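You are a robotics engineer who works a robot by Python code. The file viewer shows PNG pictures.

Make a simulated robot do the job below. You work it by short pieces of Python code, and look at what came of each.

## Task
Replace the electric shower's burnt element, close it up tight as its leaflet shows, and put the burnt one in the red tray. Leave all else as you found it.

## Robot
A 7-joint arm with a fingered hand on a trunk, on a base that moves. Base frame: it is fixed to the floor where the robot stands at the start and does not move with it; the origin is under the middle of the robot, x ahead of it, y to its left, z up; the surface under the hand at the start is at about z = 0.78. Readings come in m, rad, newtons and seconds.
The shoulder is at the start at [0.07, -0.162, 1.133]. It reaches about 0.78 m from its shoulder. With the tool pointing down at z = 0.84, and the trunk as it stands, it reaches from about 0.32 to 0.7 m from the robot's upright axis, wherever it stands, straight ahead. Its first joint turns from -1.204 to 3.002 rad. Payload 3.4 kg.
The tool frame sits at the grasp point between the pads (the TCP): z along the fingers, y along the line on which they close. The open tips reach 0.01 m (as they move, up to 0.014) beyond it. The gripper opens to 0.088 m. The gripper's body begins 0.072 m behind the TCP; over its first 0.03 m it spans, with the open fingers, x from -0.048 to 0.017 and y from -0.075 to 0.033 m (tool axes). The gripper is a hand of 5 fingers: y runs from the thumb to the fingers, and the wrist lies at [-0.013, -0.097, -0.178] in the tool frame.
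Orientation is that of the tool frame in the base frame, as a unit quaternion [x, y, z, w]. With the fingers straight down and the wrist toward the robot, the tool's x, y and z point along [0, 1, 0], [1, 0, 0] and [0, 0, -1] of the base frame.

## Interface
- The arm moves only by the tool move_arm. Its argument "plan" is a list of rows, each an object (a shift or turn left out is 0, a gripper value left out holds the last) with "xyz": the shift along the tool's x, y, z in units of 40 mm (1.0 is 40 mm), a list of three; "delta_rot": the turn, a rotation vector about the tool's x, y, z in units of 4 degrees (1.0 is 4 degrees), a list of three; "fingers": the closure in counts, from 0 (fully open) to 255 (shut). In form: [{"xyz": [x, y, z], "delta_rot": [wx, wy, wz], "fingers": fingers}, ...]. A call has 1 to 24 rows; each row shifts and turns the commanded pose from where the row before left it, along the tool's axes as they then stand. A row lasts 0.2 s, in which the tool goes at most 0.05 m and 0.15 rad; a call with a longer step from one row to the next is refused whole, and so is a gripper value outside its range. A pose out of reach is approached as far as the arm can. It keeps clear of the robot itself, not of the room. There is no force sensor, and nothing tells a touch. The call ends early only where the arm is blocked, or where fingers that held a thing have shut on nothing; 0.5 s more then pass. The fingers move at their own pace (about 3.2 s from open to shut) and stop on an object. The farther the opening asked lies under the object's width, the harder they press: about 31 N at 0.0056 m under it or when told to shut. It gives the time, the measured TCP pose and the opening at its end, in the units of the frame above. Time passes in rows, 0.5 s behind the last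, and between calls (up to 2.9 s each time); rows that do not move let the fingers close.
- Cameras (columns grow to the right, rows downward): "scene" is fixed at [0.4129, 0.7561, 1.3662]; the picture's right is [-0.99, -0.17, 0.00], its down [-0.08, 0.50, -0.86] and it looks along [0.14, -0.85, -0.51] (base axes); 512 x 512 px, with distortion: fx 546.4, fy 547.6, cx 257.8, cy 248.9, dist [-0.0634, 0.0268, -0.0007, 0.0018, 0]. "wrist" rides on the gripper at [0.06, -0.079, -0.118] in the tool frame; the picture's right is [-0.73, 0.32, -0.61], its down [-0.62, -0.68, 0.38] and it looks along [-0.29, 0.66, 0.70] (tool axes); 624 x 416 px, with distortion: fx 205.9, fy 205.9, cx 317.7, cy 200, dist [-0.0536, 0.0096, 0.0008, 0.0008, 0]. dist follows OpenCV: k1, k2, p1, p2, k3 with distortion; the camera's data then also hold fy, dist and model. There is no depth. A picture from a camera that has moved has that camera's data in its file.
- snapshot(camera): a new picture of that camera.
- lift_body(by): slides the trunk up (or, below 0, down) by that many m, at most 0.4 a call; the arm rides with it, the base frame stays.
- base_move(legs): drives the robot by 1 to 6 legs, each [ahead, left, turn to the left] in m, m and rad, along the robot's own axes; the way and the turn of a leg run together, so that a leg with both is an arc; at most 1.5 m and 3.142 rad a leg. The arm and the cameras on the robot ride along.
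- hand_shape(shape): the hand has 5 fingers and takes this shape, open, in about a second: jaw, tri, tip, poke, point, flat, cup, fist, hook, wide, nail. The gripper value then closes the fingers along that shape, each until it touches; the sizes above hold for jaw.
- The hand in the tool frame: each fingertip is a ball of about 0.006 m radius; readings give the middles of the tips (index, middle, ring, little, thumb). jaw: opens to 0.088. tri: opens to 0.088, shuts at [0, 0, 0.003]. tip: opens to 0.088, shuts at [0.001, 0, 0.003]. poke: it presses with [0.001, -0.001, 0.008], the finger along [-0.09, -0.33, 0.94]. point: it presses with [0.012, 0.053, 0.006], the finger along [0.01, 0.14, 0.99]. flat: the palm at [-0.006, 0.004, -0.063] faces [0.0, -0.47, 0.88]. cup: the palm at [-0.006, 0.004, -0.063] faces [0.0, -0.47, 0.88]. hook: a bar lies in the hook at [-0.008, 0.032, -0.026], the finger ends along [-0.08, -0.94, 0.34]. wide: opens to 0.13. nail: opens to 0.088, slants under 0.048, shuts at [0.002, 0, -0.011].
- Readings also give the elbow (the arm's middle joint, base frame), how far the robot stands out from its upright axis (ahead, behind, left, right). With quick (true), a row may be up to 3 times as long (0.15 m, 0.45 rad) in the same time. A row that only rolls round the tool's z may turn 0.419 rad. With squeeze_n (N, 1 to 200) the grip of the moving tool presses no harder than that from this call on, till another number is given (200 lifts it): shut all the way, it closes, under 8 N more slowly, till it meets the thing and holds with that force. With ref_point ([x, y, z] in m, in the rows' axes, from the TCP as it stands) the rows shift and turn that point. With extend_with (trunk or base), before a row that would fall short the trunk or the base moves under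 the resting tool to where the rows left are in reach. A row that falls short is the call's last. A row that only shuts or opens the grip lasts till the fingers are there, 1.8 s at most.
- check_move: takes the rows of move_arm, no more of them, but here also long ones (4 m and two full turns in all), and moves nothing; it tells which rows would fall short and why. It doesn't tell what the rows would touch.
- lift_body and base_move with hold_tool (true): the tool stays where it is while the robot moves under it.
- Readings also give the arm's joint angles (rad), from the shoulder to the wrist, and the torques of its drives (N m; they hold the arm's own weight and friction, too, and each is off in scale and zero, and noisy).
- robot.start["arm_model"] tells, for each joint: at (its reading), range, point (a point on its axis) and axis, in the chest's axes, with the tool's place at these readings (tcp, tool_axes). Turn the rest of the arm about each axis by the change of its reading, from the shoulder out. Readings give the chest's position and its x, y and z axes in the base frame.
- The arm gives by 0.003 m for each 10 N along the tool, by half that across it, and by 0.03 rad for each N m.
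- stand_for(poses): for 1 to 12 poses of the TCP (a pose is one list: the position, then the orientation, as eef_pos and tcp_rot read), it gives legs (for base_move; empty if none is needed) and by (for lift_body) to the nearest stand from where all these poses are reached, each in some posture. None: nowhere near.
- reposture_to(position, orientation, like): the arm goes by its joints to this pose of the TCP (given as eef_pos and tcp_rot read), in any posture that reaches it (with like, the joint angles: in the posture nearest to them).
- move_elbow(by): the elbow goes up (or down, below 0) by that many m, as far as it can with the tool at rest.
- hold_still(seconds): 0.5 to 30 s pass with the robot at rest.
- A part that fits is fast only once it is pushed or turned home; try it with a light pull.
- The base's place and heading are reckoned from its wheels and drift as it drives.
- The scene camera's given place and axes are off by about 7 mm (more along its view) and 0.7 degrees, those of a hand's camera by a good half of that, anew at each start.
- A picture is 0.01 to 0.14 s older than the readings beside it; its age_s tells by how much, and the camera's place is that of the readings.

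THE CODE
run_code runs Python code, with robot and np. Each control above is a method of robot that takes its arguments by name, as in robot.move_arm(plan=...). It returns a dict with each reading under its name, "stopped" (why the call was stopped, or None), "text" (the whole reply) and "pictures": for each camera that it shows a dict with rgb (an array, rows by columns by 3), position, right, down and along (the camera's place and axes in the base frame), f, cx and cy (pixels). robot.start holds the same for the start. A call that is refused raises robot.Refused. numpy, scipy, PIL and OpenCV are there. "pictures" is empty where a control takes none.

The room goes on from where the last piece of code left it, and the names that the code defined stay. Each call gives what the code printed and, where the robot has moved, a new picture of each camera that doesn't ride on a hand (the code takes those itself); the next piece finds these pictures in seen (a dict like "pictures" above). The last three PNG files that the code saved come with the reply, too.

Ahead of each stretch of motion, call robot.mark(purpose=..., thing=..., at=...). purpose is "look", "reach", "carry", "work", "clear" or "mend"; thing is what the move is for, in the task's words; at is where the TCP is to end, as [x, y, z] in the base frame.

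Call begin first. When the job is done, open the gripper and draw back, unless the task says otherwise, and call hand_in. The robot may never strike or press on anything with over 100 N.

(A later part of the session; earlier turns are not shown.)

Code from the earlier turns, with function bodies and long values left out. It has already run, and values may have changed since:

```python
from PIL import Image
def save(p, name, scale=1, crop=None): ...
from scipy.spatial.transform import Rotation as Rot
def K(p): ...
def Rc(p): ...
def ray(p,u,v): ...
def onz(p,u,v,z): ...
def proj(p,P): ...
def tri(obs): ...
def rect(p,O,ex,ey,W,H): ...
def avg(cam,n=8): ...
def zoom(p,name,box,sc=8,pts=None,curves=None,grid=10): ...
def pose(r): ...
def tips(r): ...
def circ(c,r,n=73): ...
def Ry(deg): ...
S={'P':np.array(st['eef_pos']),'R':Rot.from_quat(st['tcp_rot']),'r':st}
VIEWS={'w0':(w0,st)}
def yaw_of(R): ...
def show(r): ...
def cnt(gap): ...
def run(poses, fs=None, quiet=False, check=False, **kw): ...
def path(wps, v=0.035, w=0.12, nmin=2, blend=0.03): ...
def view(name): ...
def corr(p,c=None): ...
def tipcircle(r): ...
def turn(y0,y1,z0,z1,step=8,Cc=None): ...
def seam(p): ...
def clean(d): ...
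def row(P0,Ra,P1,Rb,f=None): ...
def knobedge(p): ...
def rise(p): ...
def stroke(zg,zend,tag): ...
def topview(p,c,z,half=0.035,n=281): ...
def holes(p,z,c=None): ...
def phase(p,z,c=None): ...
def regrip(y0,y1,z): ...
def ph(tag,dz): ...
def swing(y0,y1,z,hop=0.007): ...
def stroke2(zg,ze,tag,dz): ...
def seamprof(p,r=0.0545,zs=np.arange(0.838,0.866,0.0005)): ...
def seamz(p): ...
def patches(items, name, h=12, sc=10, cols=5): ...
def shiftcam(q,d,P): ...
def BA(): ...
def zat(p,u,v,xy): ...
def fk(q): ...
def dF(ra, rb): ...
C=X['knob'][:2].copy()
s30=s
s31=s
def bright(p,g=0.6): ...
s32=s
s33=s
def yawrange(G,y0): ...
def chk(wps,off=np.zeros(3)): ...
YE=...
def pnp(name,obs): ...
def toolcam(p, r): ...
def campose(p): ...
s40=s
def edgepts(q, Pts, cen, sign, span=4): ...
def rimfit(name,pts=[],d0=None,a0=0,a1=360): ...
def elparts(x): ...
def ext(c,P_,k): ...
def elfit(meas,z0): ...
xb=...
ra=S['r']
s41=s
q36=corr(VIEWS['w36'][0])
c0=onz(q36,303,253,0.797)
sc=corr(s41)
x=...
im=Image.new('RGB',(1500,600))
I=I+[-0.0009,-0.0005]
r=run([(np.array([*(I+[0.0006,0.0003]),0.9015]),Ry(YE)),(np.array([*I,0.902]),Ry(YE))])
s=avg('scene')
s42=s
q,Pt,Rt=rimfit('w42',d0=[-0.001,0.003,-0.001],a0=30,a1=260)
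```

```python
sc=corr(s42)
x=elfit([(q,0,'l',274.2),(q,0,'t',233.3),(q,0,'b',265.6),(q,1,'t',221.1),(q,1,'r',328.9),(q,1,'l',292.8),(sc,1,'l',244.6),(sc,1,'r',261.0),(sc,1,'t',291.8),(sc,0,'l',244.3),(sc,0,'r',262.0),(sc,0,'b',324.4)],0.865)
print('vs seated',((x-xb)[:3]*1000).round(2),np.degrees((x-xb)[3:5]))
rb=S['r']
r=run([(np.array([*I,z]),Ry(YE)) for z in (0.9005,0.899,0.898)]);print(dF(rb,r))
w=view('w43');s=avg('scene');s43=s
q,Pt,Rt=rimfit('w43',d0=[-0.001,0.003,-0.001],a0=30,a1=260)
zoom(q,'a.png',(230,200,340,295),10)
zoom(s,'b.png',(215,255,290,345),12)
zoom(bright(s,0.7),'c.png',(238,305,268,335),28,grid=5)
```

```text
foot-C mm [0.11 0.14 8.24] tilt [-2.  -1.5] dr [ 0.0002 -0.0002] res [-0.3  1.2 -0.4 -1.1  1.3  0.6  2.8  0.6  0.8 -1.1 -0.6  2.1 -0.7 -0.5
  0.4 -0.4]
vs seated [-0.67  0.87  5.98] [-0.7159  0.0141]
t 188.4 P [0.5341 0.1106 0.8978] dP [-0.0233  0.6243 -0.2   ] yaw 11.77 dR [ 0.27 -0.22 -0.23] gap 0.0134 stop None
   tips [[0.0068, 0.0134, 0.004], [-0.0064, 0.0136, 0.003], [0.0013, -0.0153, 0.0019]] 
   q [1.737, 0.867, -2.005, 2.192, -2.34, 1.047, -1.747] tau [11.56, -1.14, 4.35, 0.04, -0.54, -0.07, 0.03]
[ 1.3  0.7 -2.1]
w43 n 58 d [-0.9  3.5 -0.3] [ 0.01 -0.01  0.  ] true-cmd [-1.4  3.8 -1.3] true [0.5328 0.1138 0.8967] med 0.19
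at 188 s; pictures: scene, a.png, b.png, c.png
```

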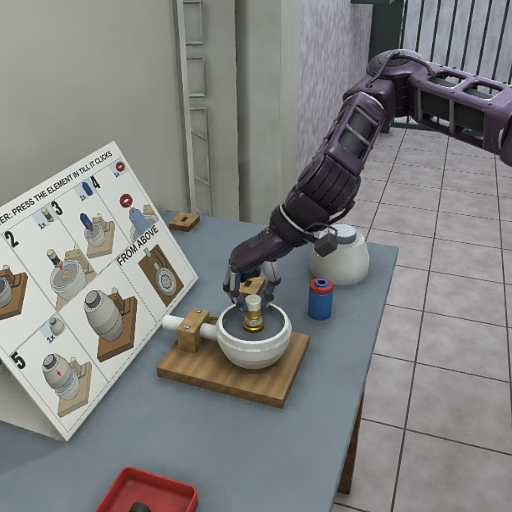

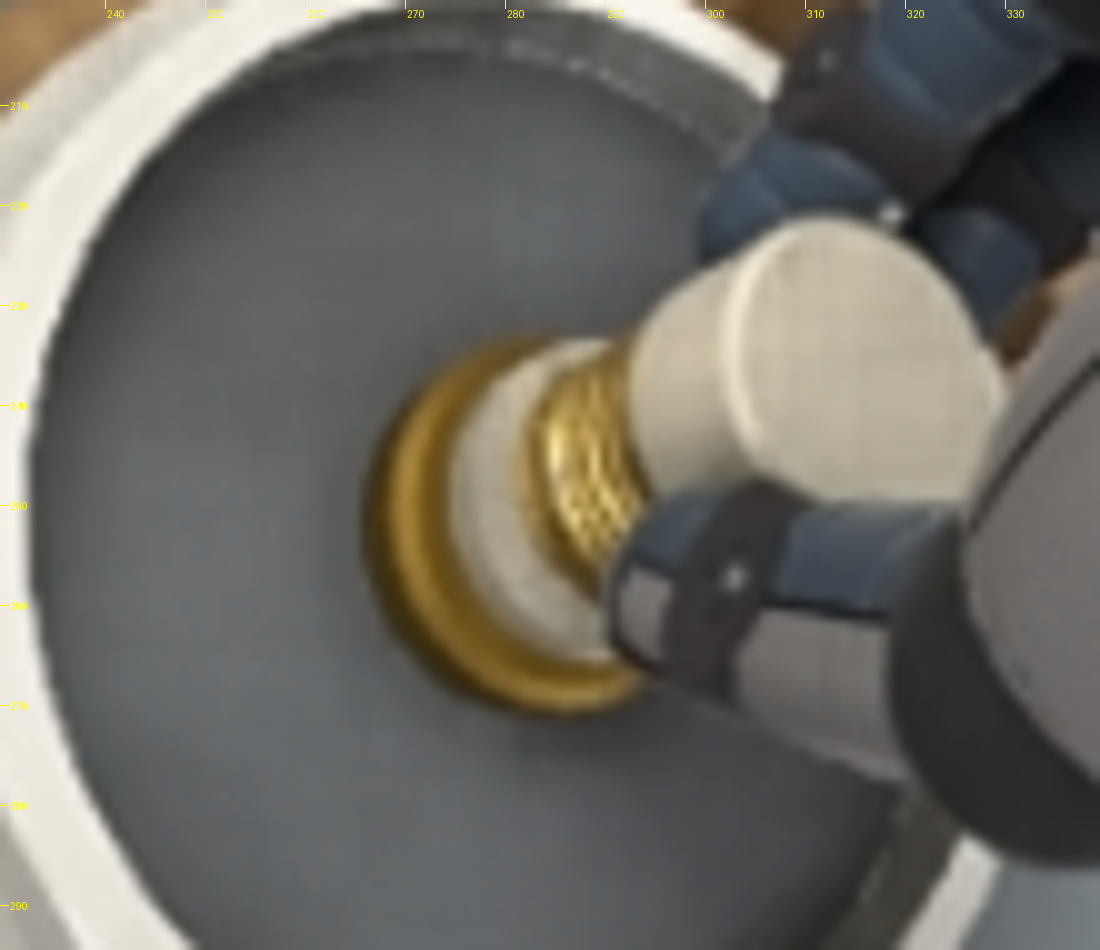

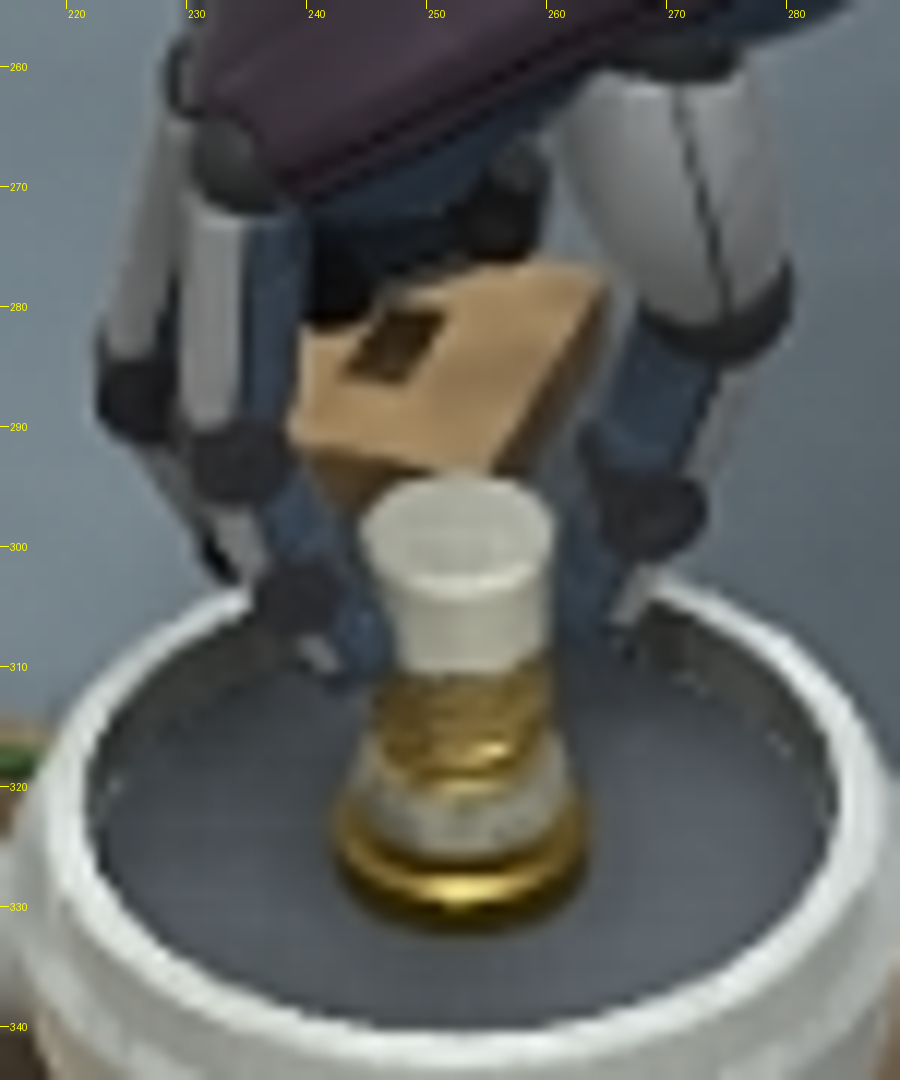

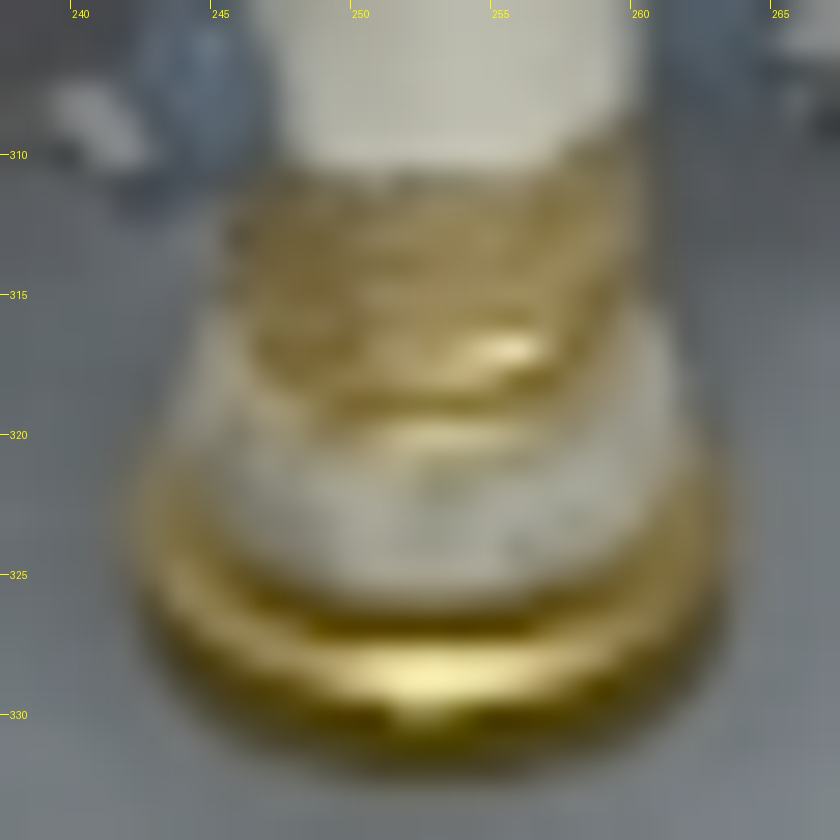

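```python
robot.mark(purpose='work',thing='new element',at=[*I,0.889])
rb=S['r']
r=run([(np.array([*I,z]),Ry(YE)) for z in (0.897,0.896,0.8945,0.893,0.8915,0.890,0.8885)],255,squeeze_n=200);print(dF(rb,r))
w=view('w44');s=avg('scene');s44=s
q,Pt,Rt=rimfit('w44',d0=[-0.001,0.003,-0.001],a0=30,a1=260)
zoom(q,'a.png',(230,200,340,295),10)
def side(ps,box,name,sc=16,g=0.7):
    W,Hh=(box[2]-box[0])*sc,(box[3]-box[1])*sc;im=Image.new('RGB',(W*len(ps),Hh))
    for i,p in enumerate(ps): im.paste(Image.fromarray(bright(p,g)['rgb']).crop(box).resize((W,Hh),Image.BICUBIC),(W*i,0))
    im.save(name)
side([s31,s43,s44],(238,288,268,336),'b.png')
```

```text
t 190.3 P [0.5341 0.1057 0.8955] dP [-0.0233 -4.2757  7.    ] yaw 11.61 dR [-0.17 -0.75 -0.39] gap 0.0097 stop None
   tips [[0.0087, 0.0155, 0.0038], [-0.0106, 0.0087, 0.0018], [0.0025, -0.0132, 0.0017]] 
   q [1.721, 0.869, -2.007, 2.189, -2.367, 1.049, -1.74] tau [6.45, -4.59, 2.75, 1.4, 0.52, -1.49, 0.27]
[  1.    9.  -11.9]
w44 n 58 d [-0.2  4.3 -1.1] [-0.01  0.01 -0.  ] true-cmd [-1.6  0.7  4.9] true [0.5326 0.1107 0.8934] med 0.19
at 190 s; pictures: scene, a.png, b.png
```

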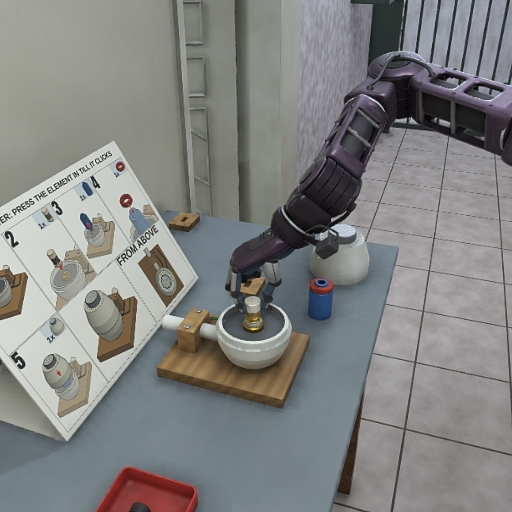

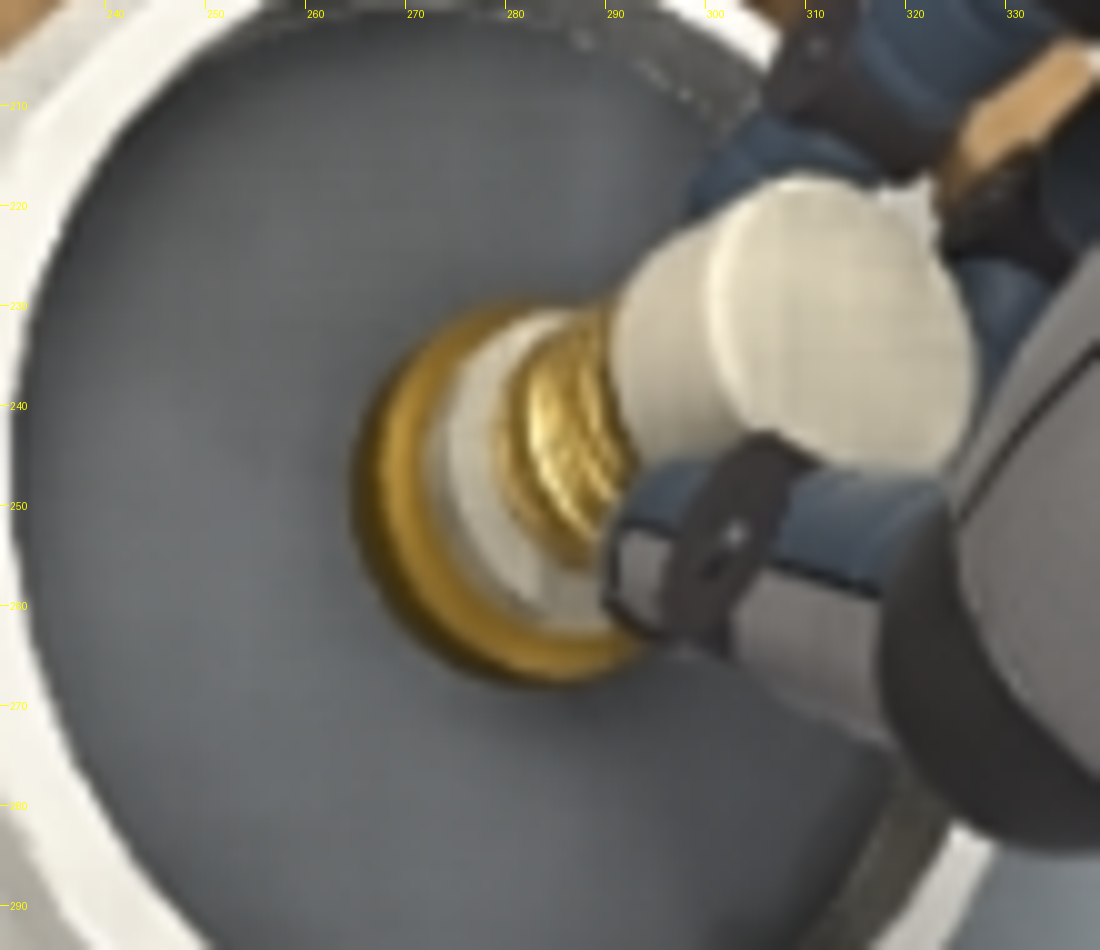

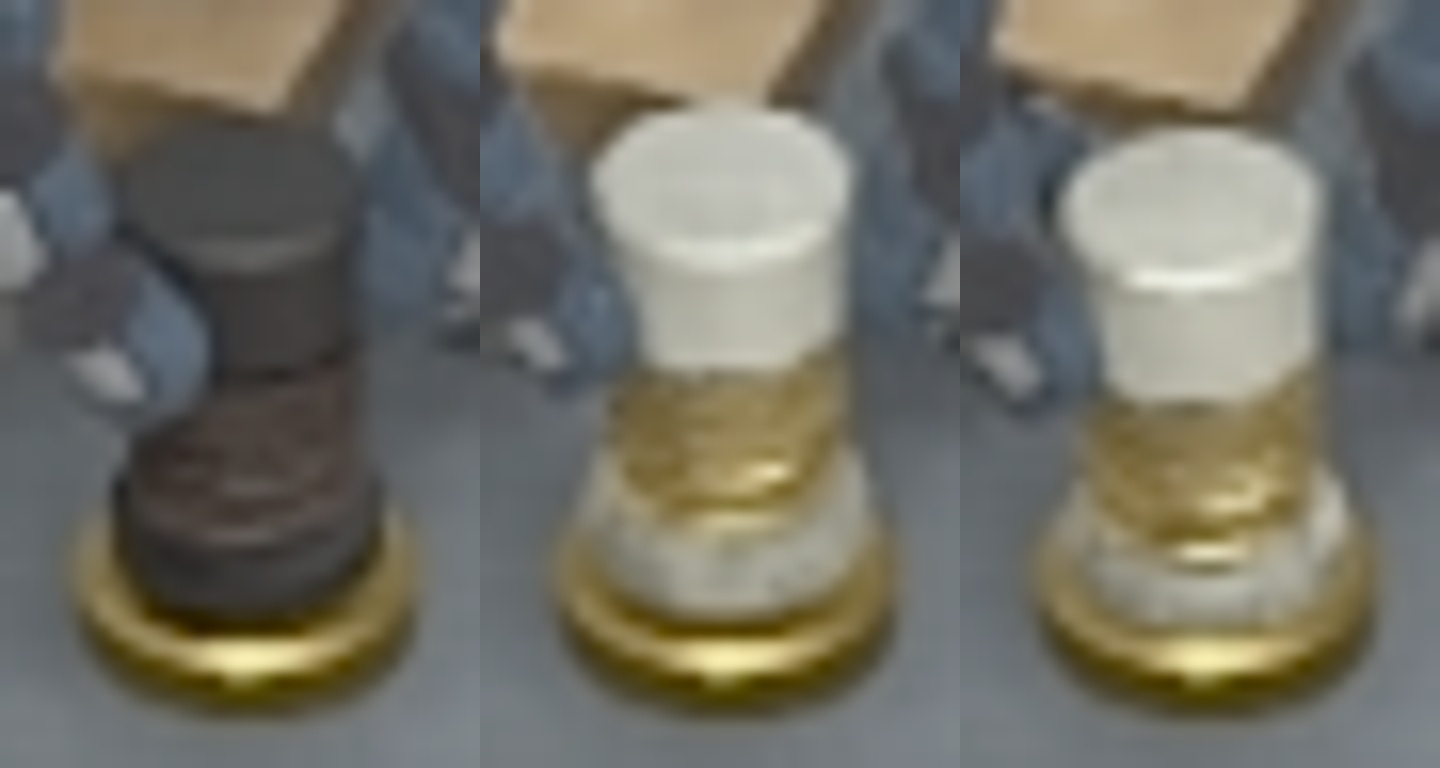

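```python
I2=I+[0,-0.002]
robot.mark(purpose='work',thing='new element',at=[*I2,0.8975])
r=run([(np.array([*I2,z]),Ry(YE)) for z in (0.893,0.896,0.8975)]);print(dF(rb,r))
w=view('w45');s=avg('scene');s45=s
q,Pt,Rt=rimfit('w45',d0=[-0.001,0.003,-0.001],a0=30,a1=260)
zoom(q,'a.png',(230,200,340,295),10)
side([s30,s44,s45],(238,288,268,336),'b.png')
```

```text
t 191.5 P [0.5324 0.106  0.8946] dP [-1.7233 -1.9757 -2.9   ] yaw 11.61 dR [-0.07 -0.09 -0.39] gap 0.0095 stop None
   tips [[0.0091, 0.014, 0.0039], [-0.0106, 0.0087, 0.0018], [0.0016, -0.0123, 0.0023]] 
   q [1.728, 0.876, -2.007, 2.194, -2.351, 1.049, -1.749] tau [13.9, -2.87, 6.05, -0.44, -1.05, -0.6, 0.09]
[2.9 2.8 2.3]
w45 n 58 d [-1.6  3.9 -1.4] [-0.    0.01 -0.  ] true-cmd [-1.7  1.9 -3.4] true [0.5324 0.1099 0.8941] med 0.17
at 191 s; pictures: scene, a.png, b.png
```

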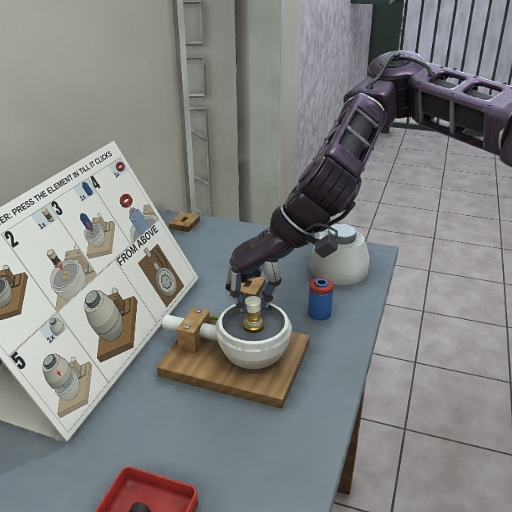

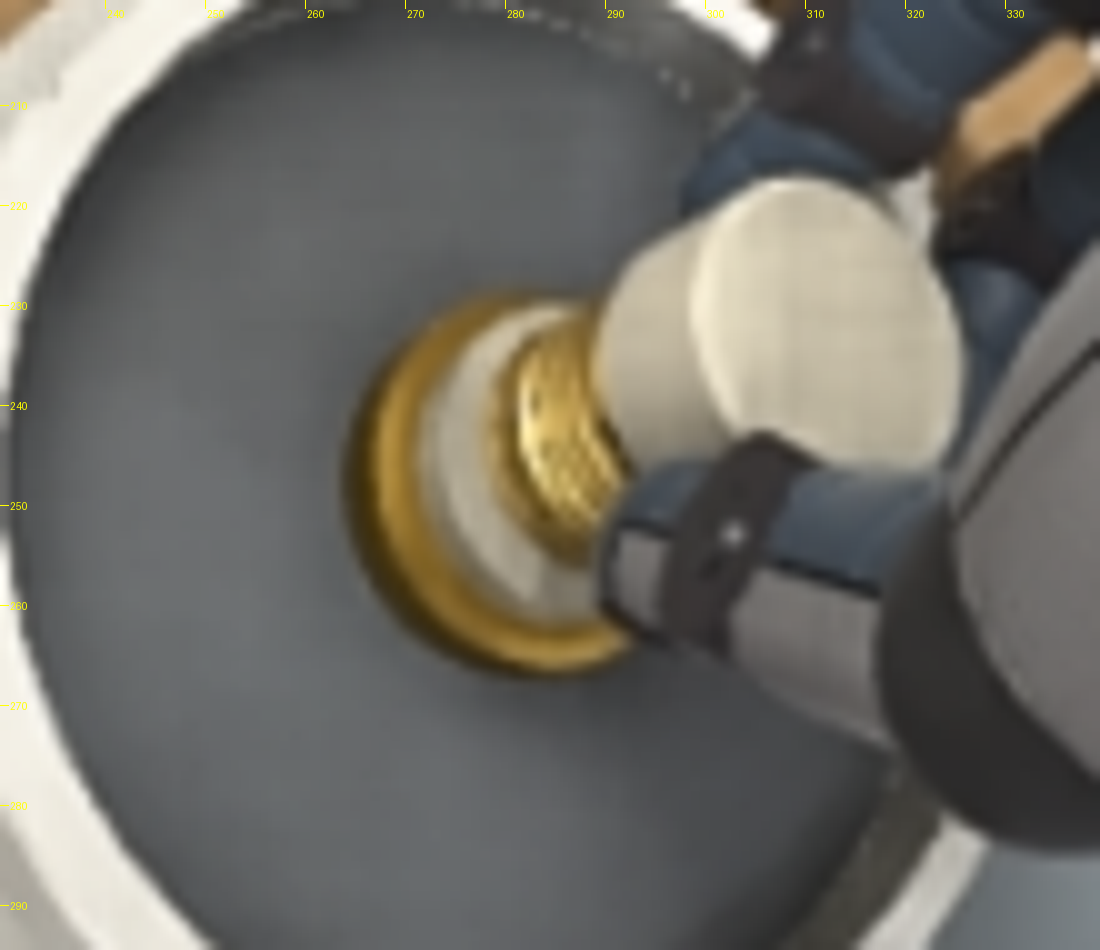

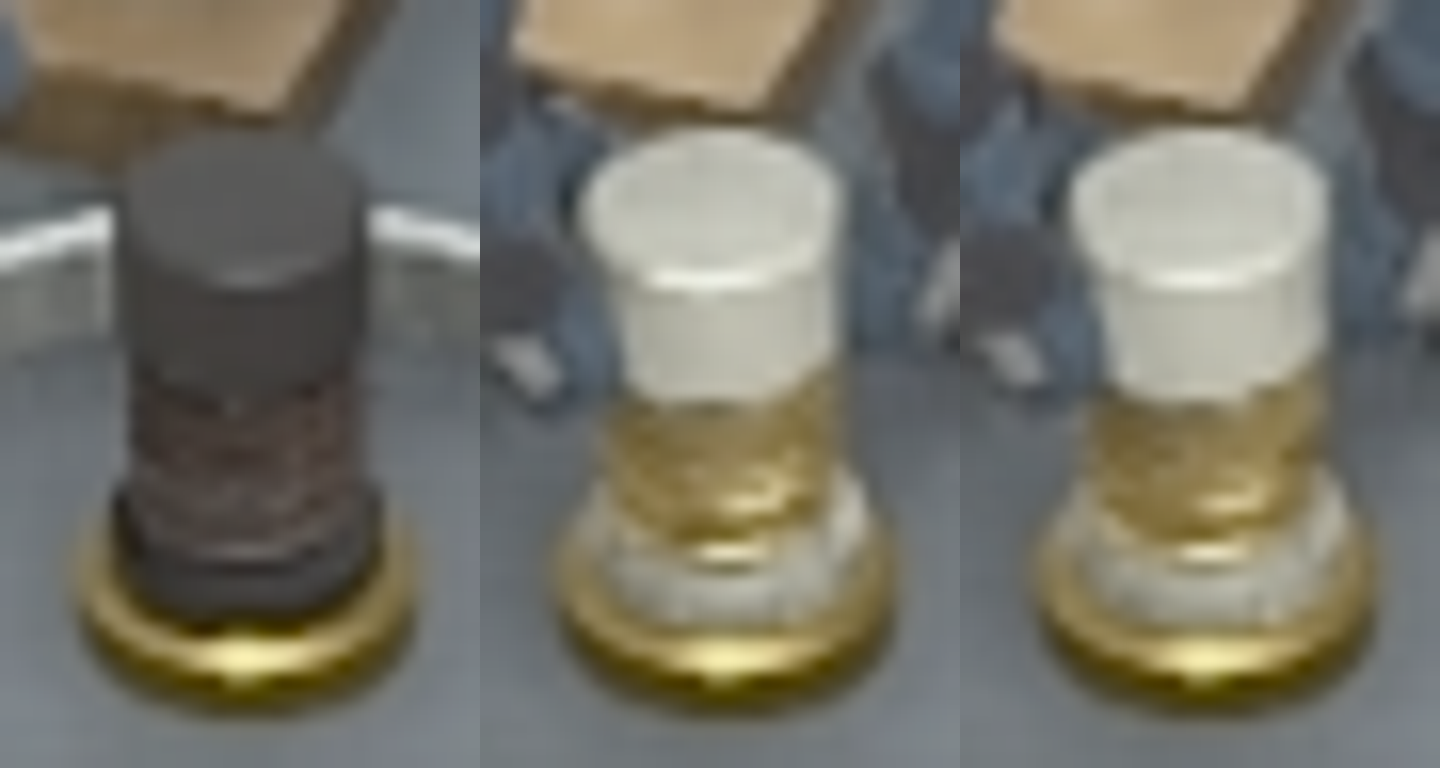

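```python
I2=I+[-0.0003,-0.0032]
robot.mark(purpose='work',thing='new element',at=[*I2,0.8987])
r=run([(np.array([*I2,0.8987]),Ry(YE))]);print(dF(rb,r))
w=view('w46');s=avg('scene');s46=s
q,Pt,Rt=rimfit('w46',d0=[-0.001,0.003,-0.001],a0=30,a1=260)
zoom(q,'a.png',(230,200,340,295),10)
side([s30,s45,s46],(238,288,268,336),'b.png')
```

```text
t 192.2 P [0.5347 0.1065 0.8963] dP [ 0.8767 -0.2757 -2.4   ] yaw 11.45 dR [-0.31 -0.2  -0.55] gap 0.0089 stop None
   tips [[0.0068, 0.0155, 0.004], [-0.0078, 0.0092, 0.0019], [0.004, -0.0147, 0.0017]] 
   q [1.731, 0.876, -2.007, 2.192, -2.347, 1.052, -1.751] tau [13.74, -3.52, 6.67, 1.06, -0.89, -1.09, 0.18]
[0.4 4.9 4.3]
w46 n 58 d [-1.1  3.  -1. ] [ 0.01  0.01 -0.  ] true-cmd [-0.4  1.1 -4.4] true [0.5334 0.1079 0.8943] med 0.20
at 192 s; pictures: scene, a.png, b.png
```

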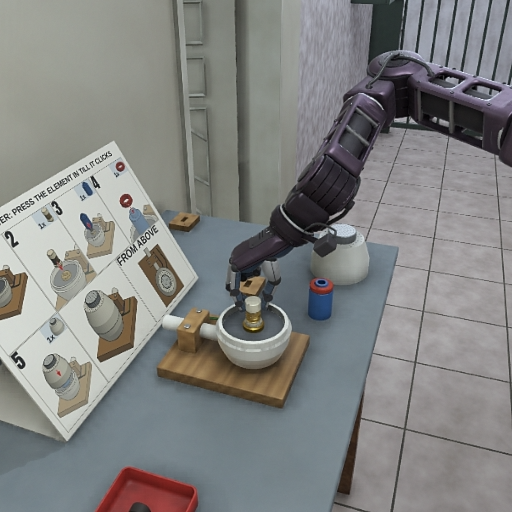

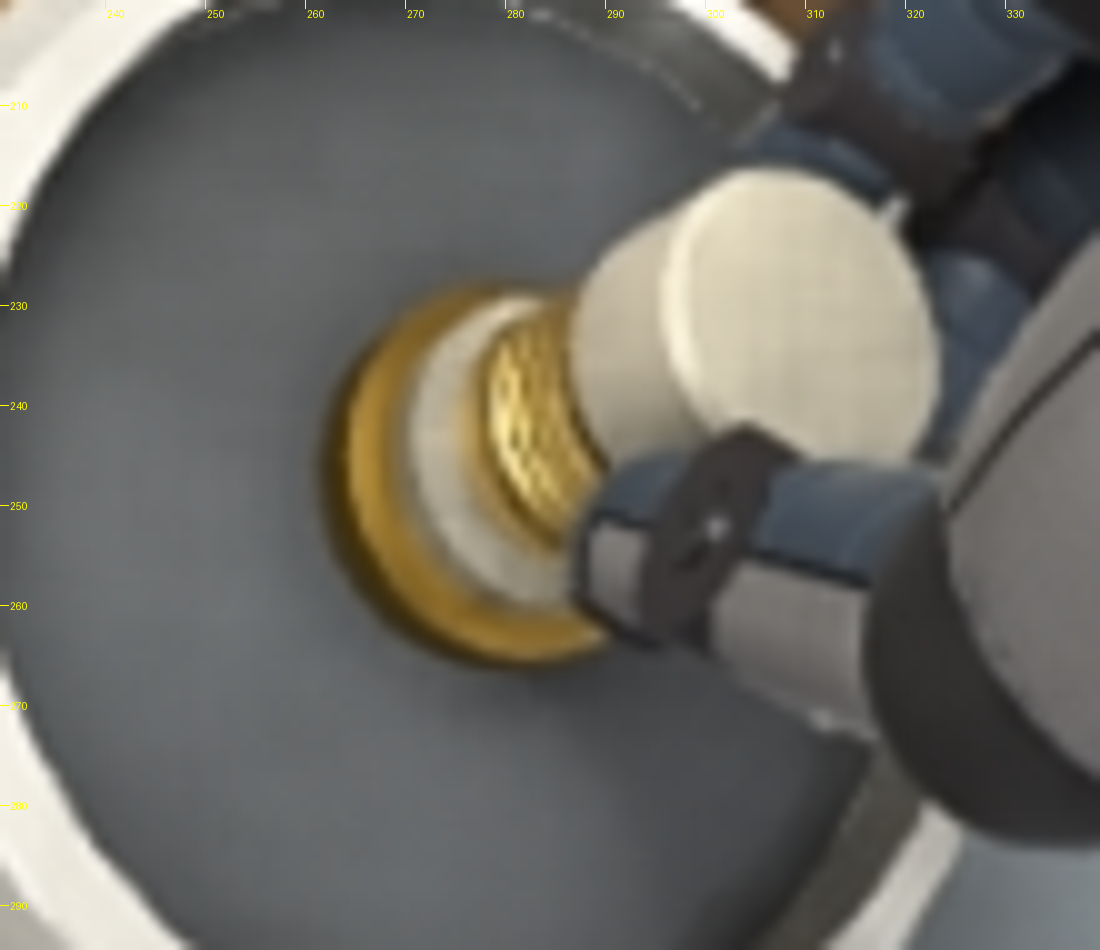

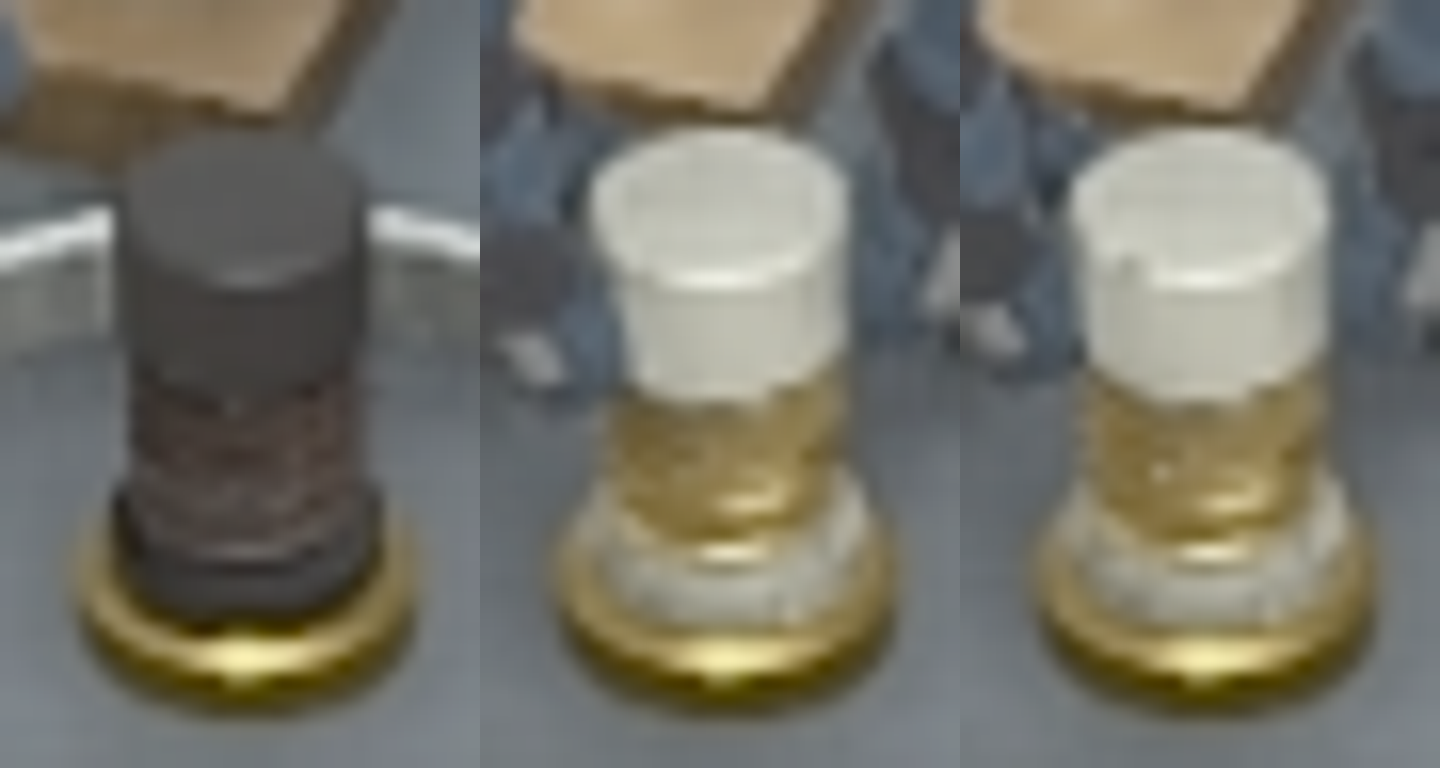

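```python
robot.mark(purpose='clear',thing='new element',at=[*I2,0.94])
Pn=np.array([*I2,0.8955])
r=run([(Pn,Ry(YE)),(Pn,Ry(YE))],[255,cnt(0.058)])
s47=avg('scene');w=view('w47')
sc=corr(s47);q29=corr(VIEWS['w29'][0])
SLM=onz(sc,321.0,281.3,0.846);print(SLM)
SLM=np.array([0.443,-0.037]);OFF=np.array([-0.0018,0.0038,0])
GS=np.array([*SLM,0.875])-OFF
for Y2 in (12,0,-10,-20):
    ps=path([((*I2,0.945),Ry(YE)),((*GS[:2],0.925),Ry(Y2)),(GS,Ry(Y2))],v=0.03,blend=0.02)
    if 'every row' in run(ps+[(GS-[0,0,0.055],Ry(Y2))],check=True): break
assert r['finger_gap']>0.045
robot.mark(purpose='reach',thing='blue sleeve with its red ring',at=[*GS[:2],0.823])
r=run(ps,cnt(0.06))
w=view('w48');s=avg('scene');s48=s
side([s30,s47,s48],(238,288,268,336),'b.png')
q=shiftcam(corr(w),np.r_[S['P']+OFF-campose(w)[0],0,0,0],S['P'])
csl=[circ([*SLM,0.779],0.0205),circ([*SLM,0.835],0.0205),circ([*SLM,0.841],0.020),circ([*SLM,0.846],0.011)]
zoom(q,'a.png',(210,190,340,310),8,curves=[proj(q,c) for c in csl])
zoom(corr(s),'c.png',(280,230,370,330),9,curves=[proj(corr(s),c) for c in csl],pts=proj(corr(s),tips(r)[[0,1,4]]+OFF))
```

```text
t 194.0 P [0.5339 0.1077 0.8948] dP [ 0.0767  0.9243 -0.7   ] yaw 11.77 dR [ 0.18 -0.14 -0.23] gap 0.0586 stop None
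   tips [[0.0076, 0.0345, 0.003], [-0.0084, 0.0353, 0.0037], [0.0, -0.0357, 0.0028]] 
   q [1.726, 0.88, -2.005, 2.19, -2.351, 1.04, -1.754] tau [12.27, -1.59, 4.72, -0.27, -0.51, -0.1, -0.03]
[ 0.4423 -0.0373  0.846 ]
12 every row is in reach
t 196.6 P [ 0.4445 -0.0415  0.8754] dP [-0.3 -0.7  0.4] yaw 11.77 dR [ 0.18 -0.14 -0.23] gap 0.0602 stop None
   tips [[0.0081, 0.0356, 0.003], [-0.0085, 0.0356, 0.0039], [0.0001, -0.0371, 0.0041]] 
   q [1.77, 1.548, -2.133, 2.368, -2.342, 0.841, -2.244] tau [5.65, -2.23, 4.21, 0.59, -0.41, -0.3, 0.02]
at 197 s; pictures: scene, b.png, a.png, c.png
```

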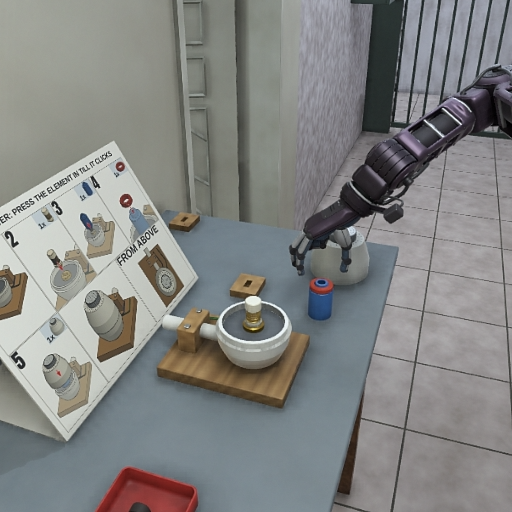

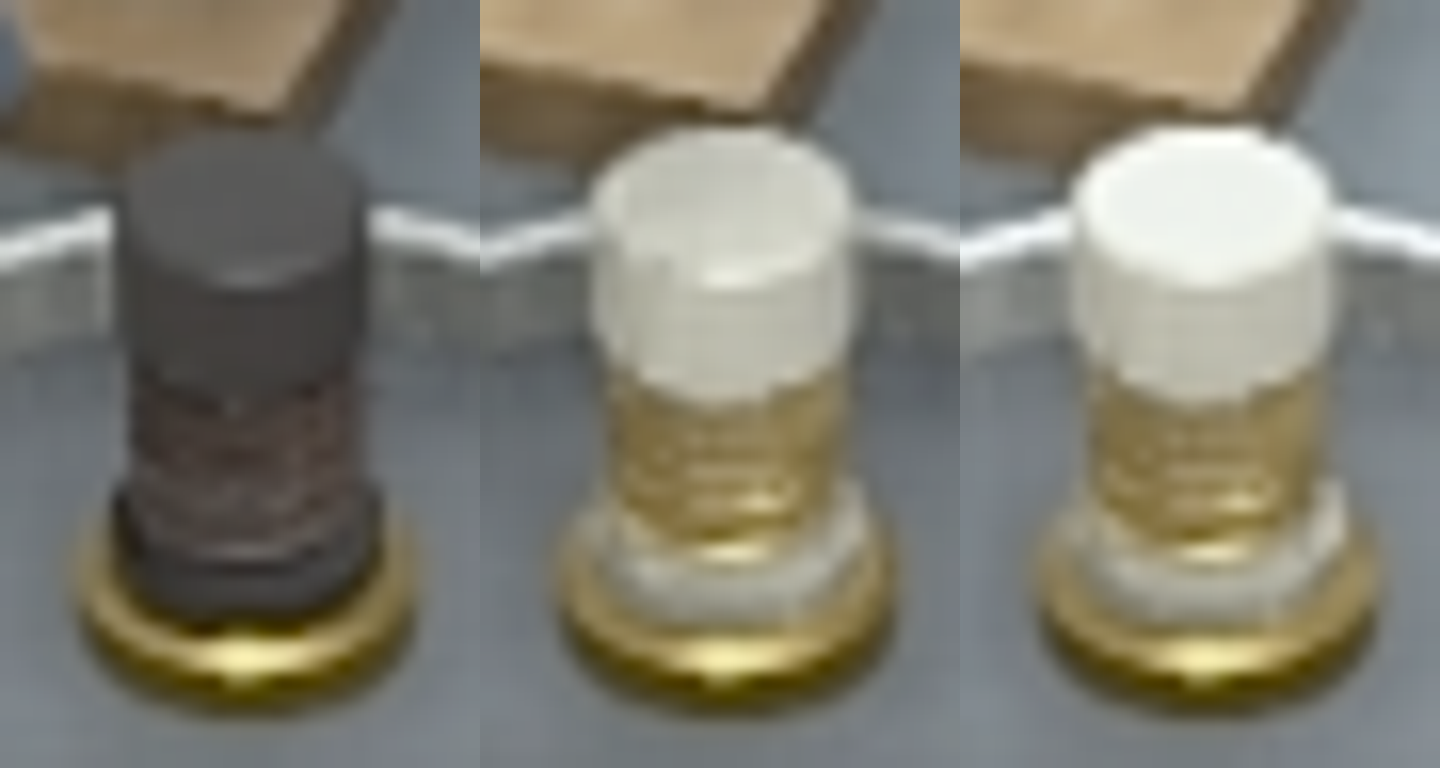

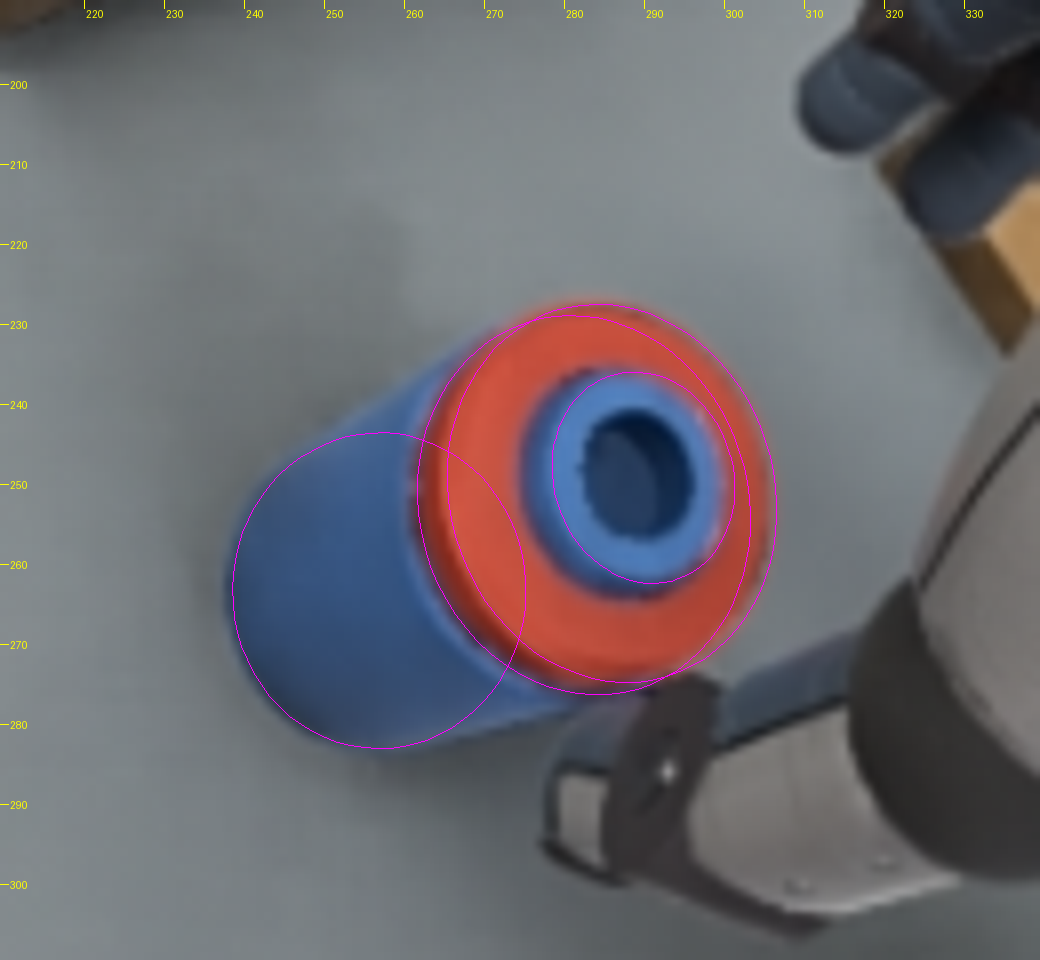

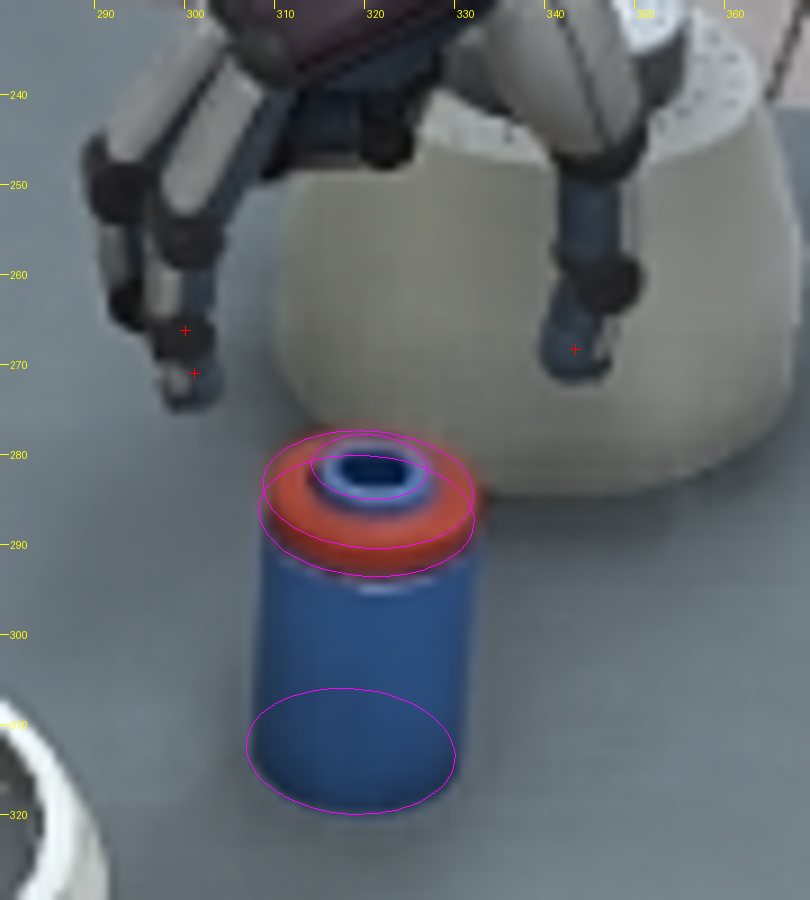

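```python
G=np.array([GS[0]-0.0004,GS[1]+0.0002,0.8235])
ps=path([(G,Ry(Y2))],v=0.02)
r=run(ps+[ps[-1]],[cnt(0.056)]*len(ps)+[255],squeeze_n=15);print(tipcircle(r))
w=view('w49');s=avg('scene');s49=s
q=shiftcam(corr(w),np.r_[S['P']+OFF-campose(w)[0],0,0,0],S['P'])
zoom(q,'a.png',(230,160,380,310),6,curves=[proj(q,c) for c in csl])
zoom(corr(s),'c.png',(280,230,370,330),9,curves=[proj(corr(s),c) for c in csl])
```

```text
t 199.5 P [ 0.4426 -0.041   0.8224] dP [-1.8 -0.4 -1.1] yaw 11.77 dR [ 0.18 -0.14 -0.23] gap 0.0326 stop None
   tips [[0.0077, 0.0219, 0.003], [-0.0082, 0.0219, 0.0034], [0.0, -0.0262, 0.0018]] 
   q [1.616, 1.473, -2.199, 2.292, -2.609, 0.721, -2.047] tau [6.11, -1.63, 4.13, 0.79, -0.36, -0.22, -0.02]
(array([-0.0002, -0.0015]), np.float64(0.024707605781438446), array([ 0.4412, -0.0415,  0.8224]))
at 200 s; pictures: scene, a.png, c.png
```

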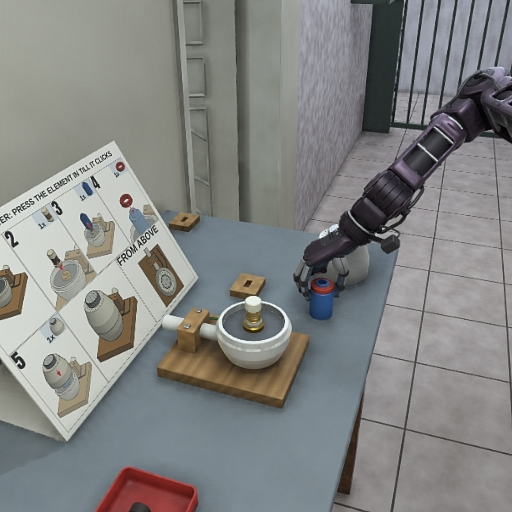

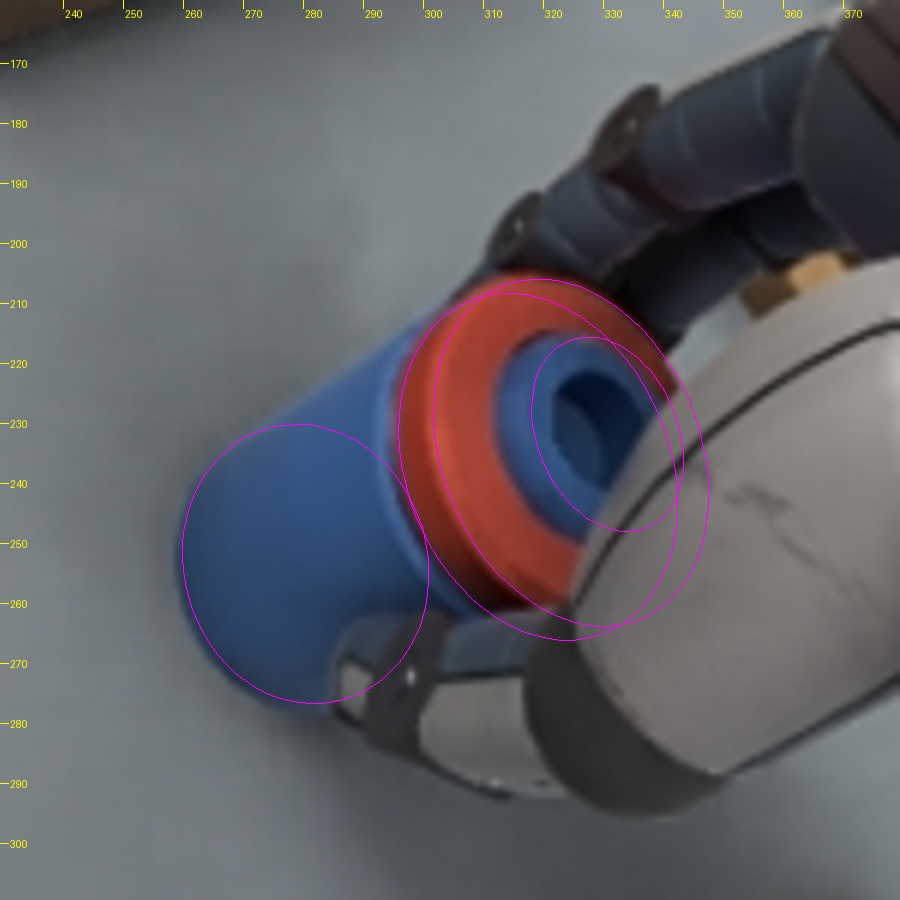

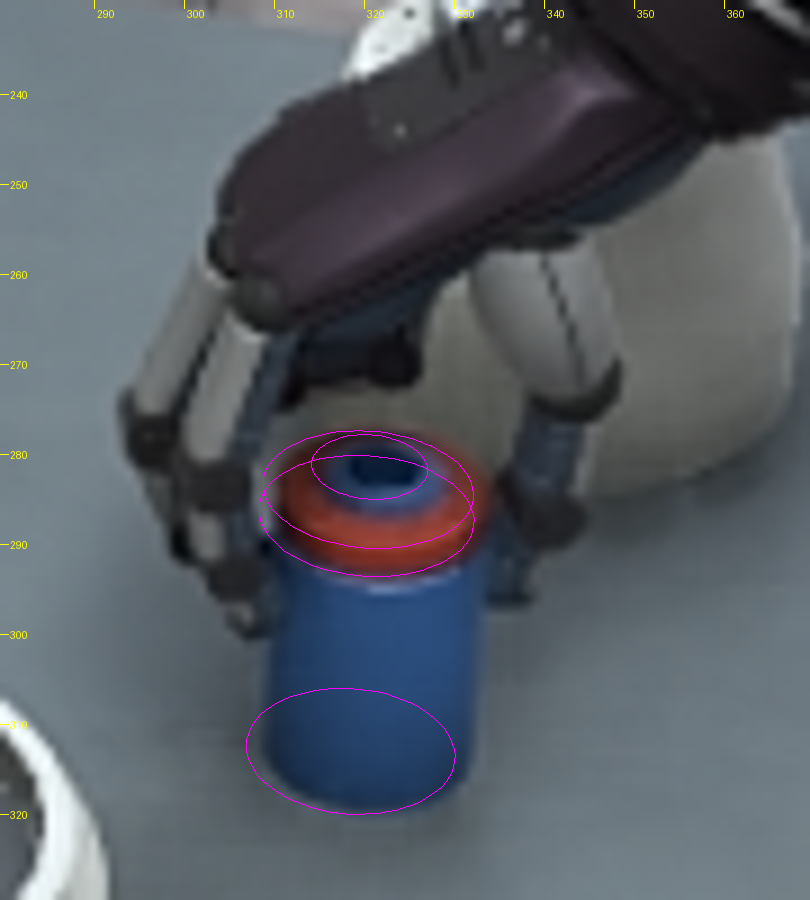

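```python
H=np.array([*C,0.955])-OFF+Ry(Y2).apply([0.0003,0.0008,0])
robot.mark(purpose='carry',thing='blue sleeve with its red ring',at=[*H[:2],0.899])
P=S['P'].copy()
ps=path([((*P[:2],0.94),Ry(Y2)),((0.50,0.055,0.98),Ry(Y2)),((*H[:2],0.98),Ry(Y2)),(H,Ry(Y2))],v=0.022,blend=0.02)
assert 'every row' in run(ps,check=True)
r=run(ps)
w=view('w50');s=avg('scene');s50=s
q,Pt,Rt=rimfit('w50',d0=[-0.001,0.003,-0.001],a0=60,a1=240)
def slv(x):
    Rr=Rot.from_rotvec([x[3],x[4],0]);return [x[:3]+Rr.apply(circ([0,0,z],r_)) for z,r_ in [(0,0.0208),(0.055,0.0208),(0.0615,0.0195),(0.067,0.007)]]
xs=np.r_[C,0.910,0,0]
zoom(q,'a.png',(220,185,360,305),8,curves=[proj(q,c) for c in slv(xs)])
zoom(corr(s),'c.png',(215,235,290,345),10,curves=[proj(corr(s),c) for c in slv(xs)])
```

```text
16 every row is in reach
t 203.1 P [0.535  0.11   0.9547] dP [-0.1434 -0.2354 -0.3   ] yaw 11.77 dR [ 0.09 -0.07 -0.23] gap 0.0318 stop None
   tips [[0.0077, 0.0219, 0.003], [-0.0082, 0.0219, 0.0034], [0.0007, -0.0251, 0.0015]] 
   q [1.756, 0.909, -1.801, 2.211, -2.147, 1.173, -1.894] tau [11.9, -1.78, 4.7, -0.59, -0.61, -0.21, 0.03]
w50 n 45 d [-0.3  3.7 -0.6] [-0.  0.  0.] true-cmd [-1.6  3.5 -1.4] true [0.5336 0.1137 0.9536] med 0.19
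at 203 s; pictures: scene, a.png, c.png
```

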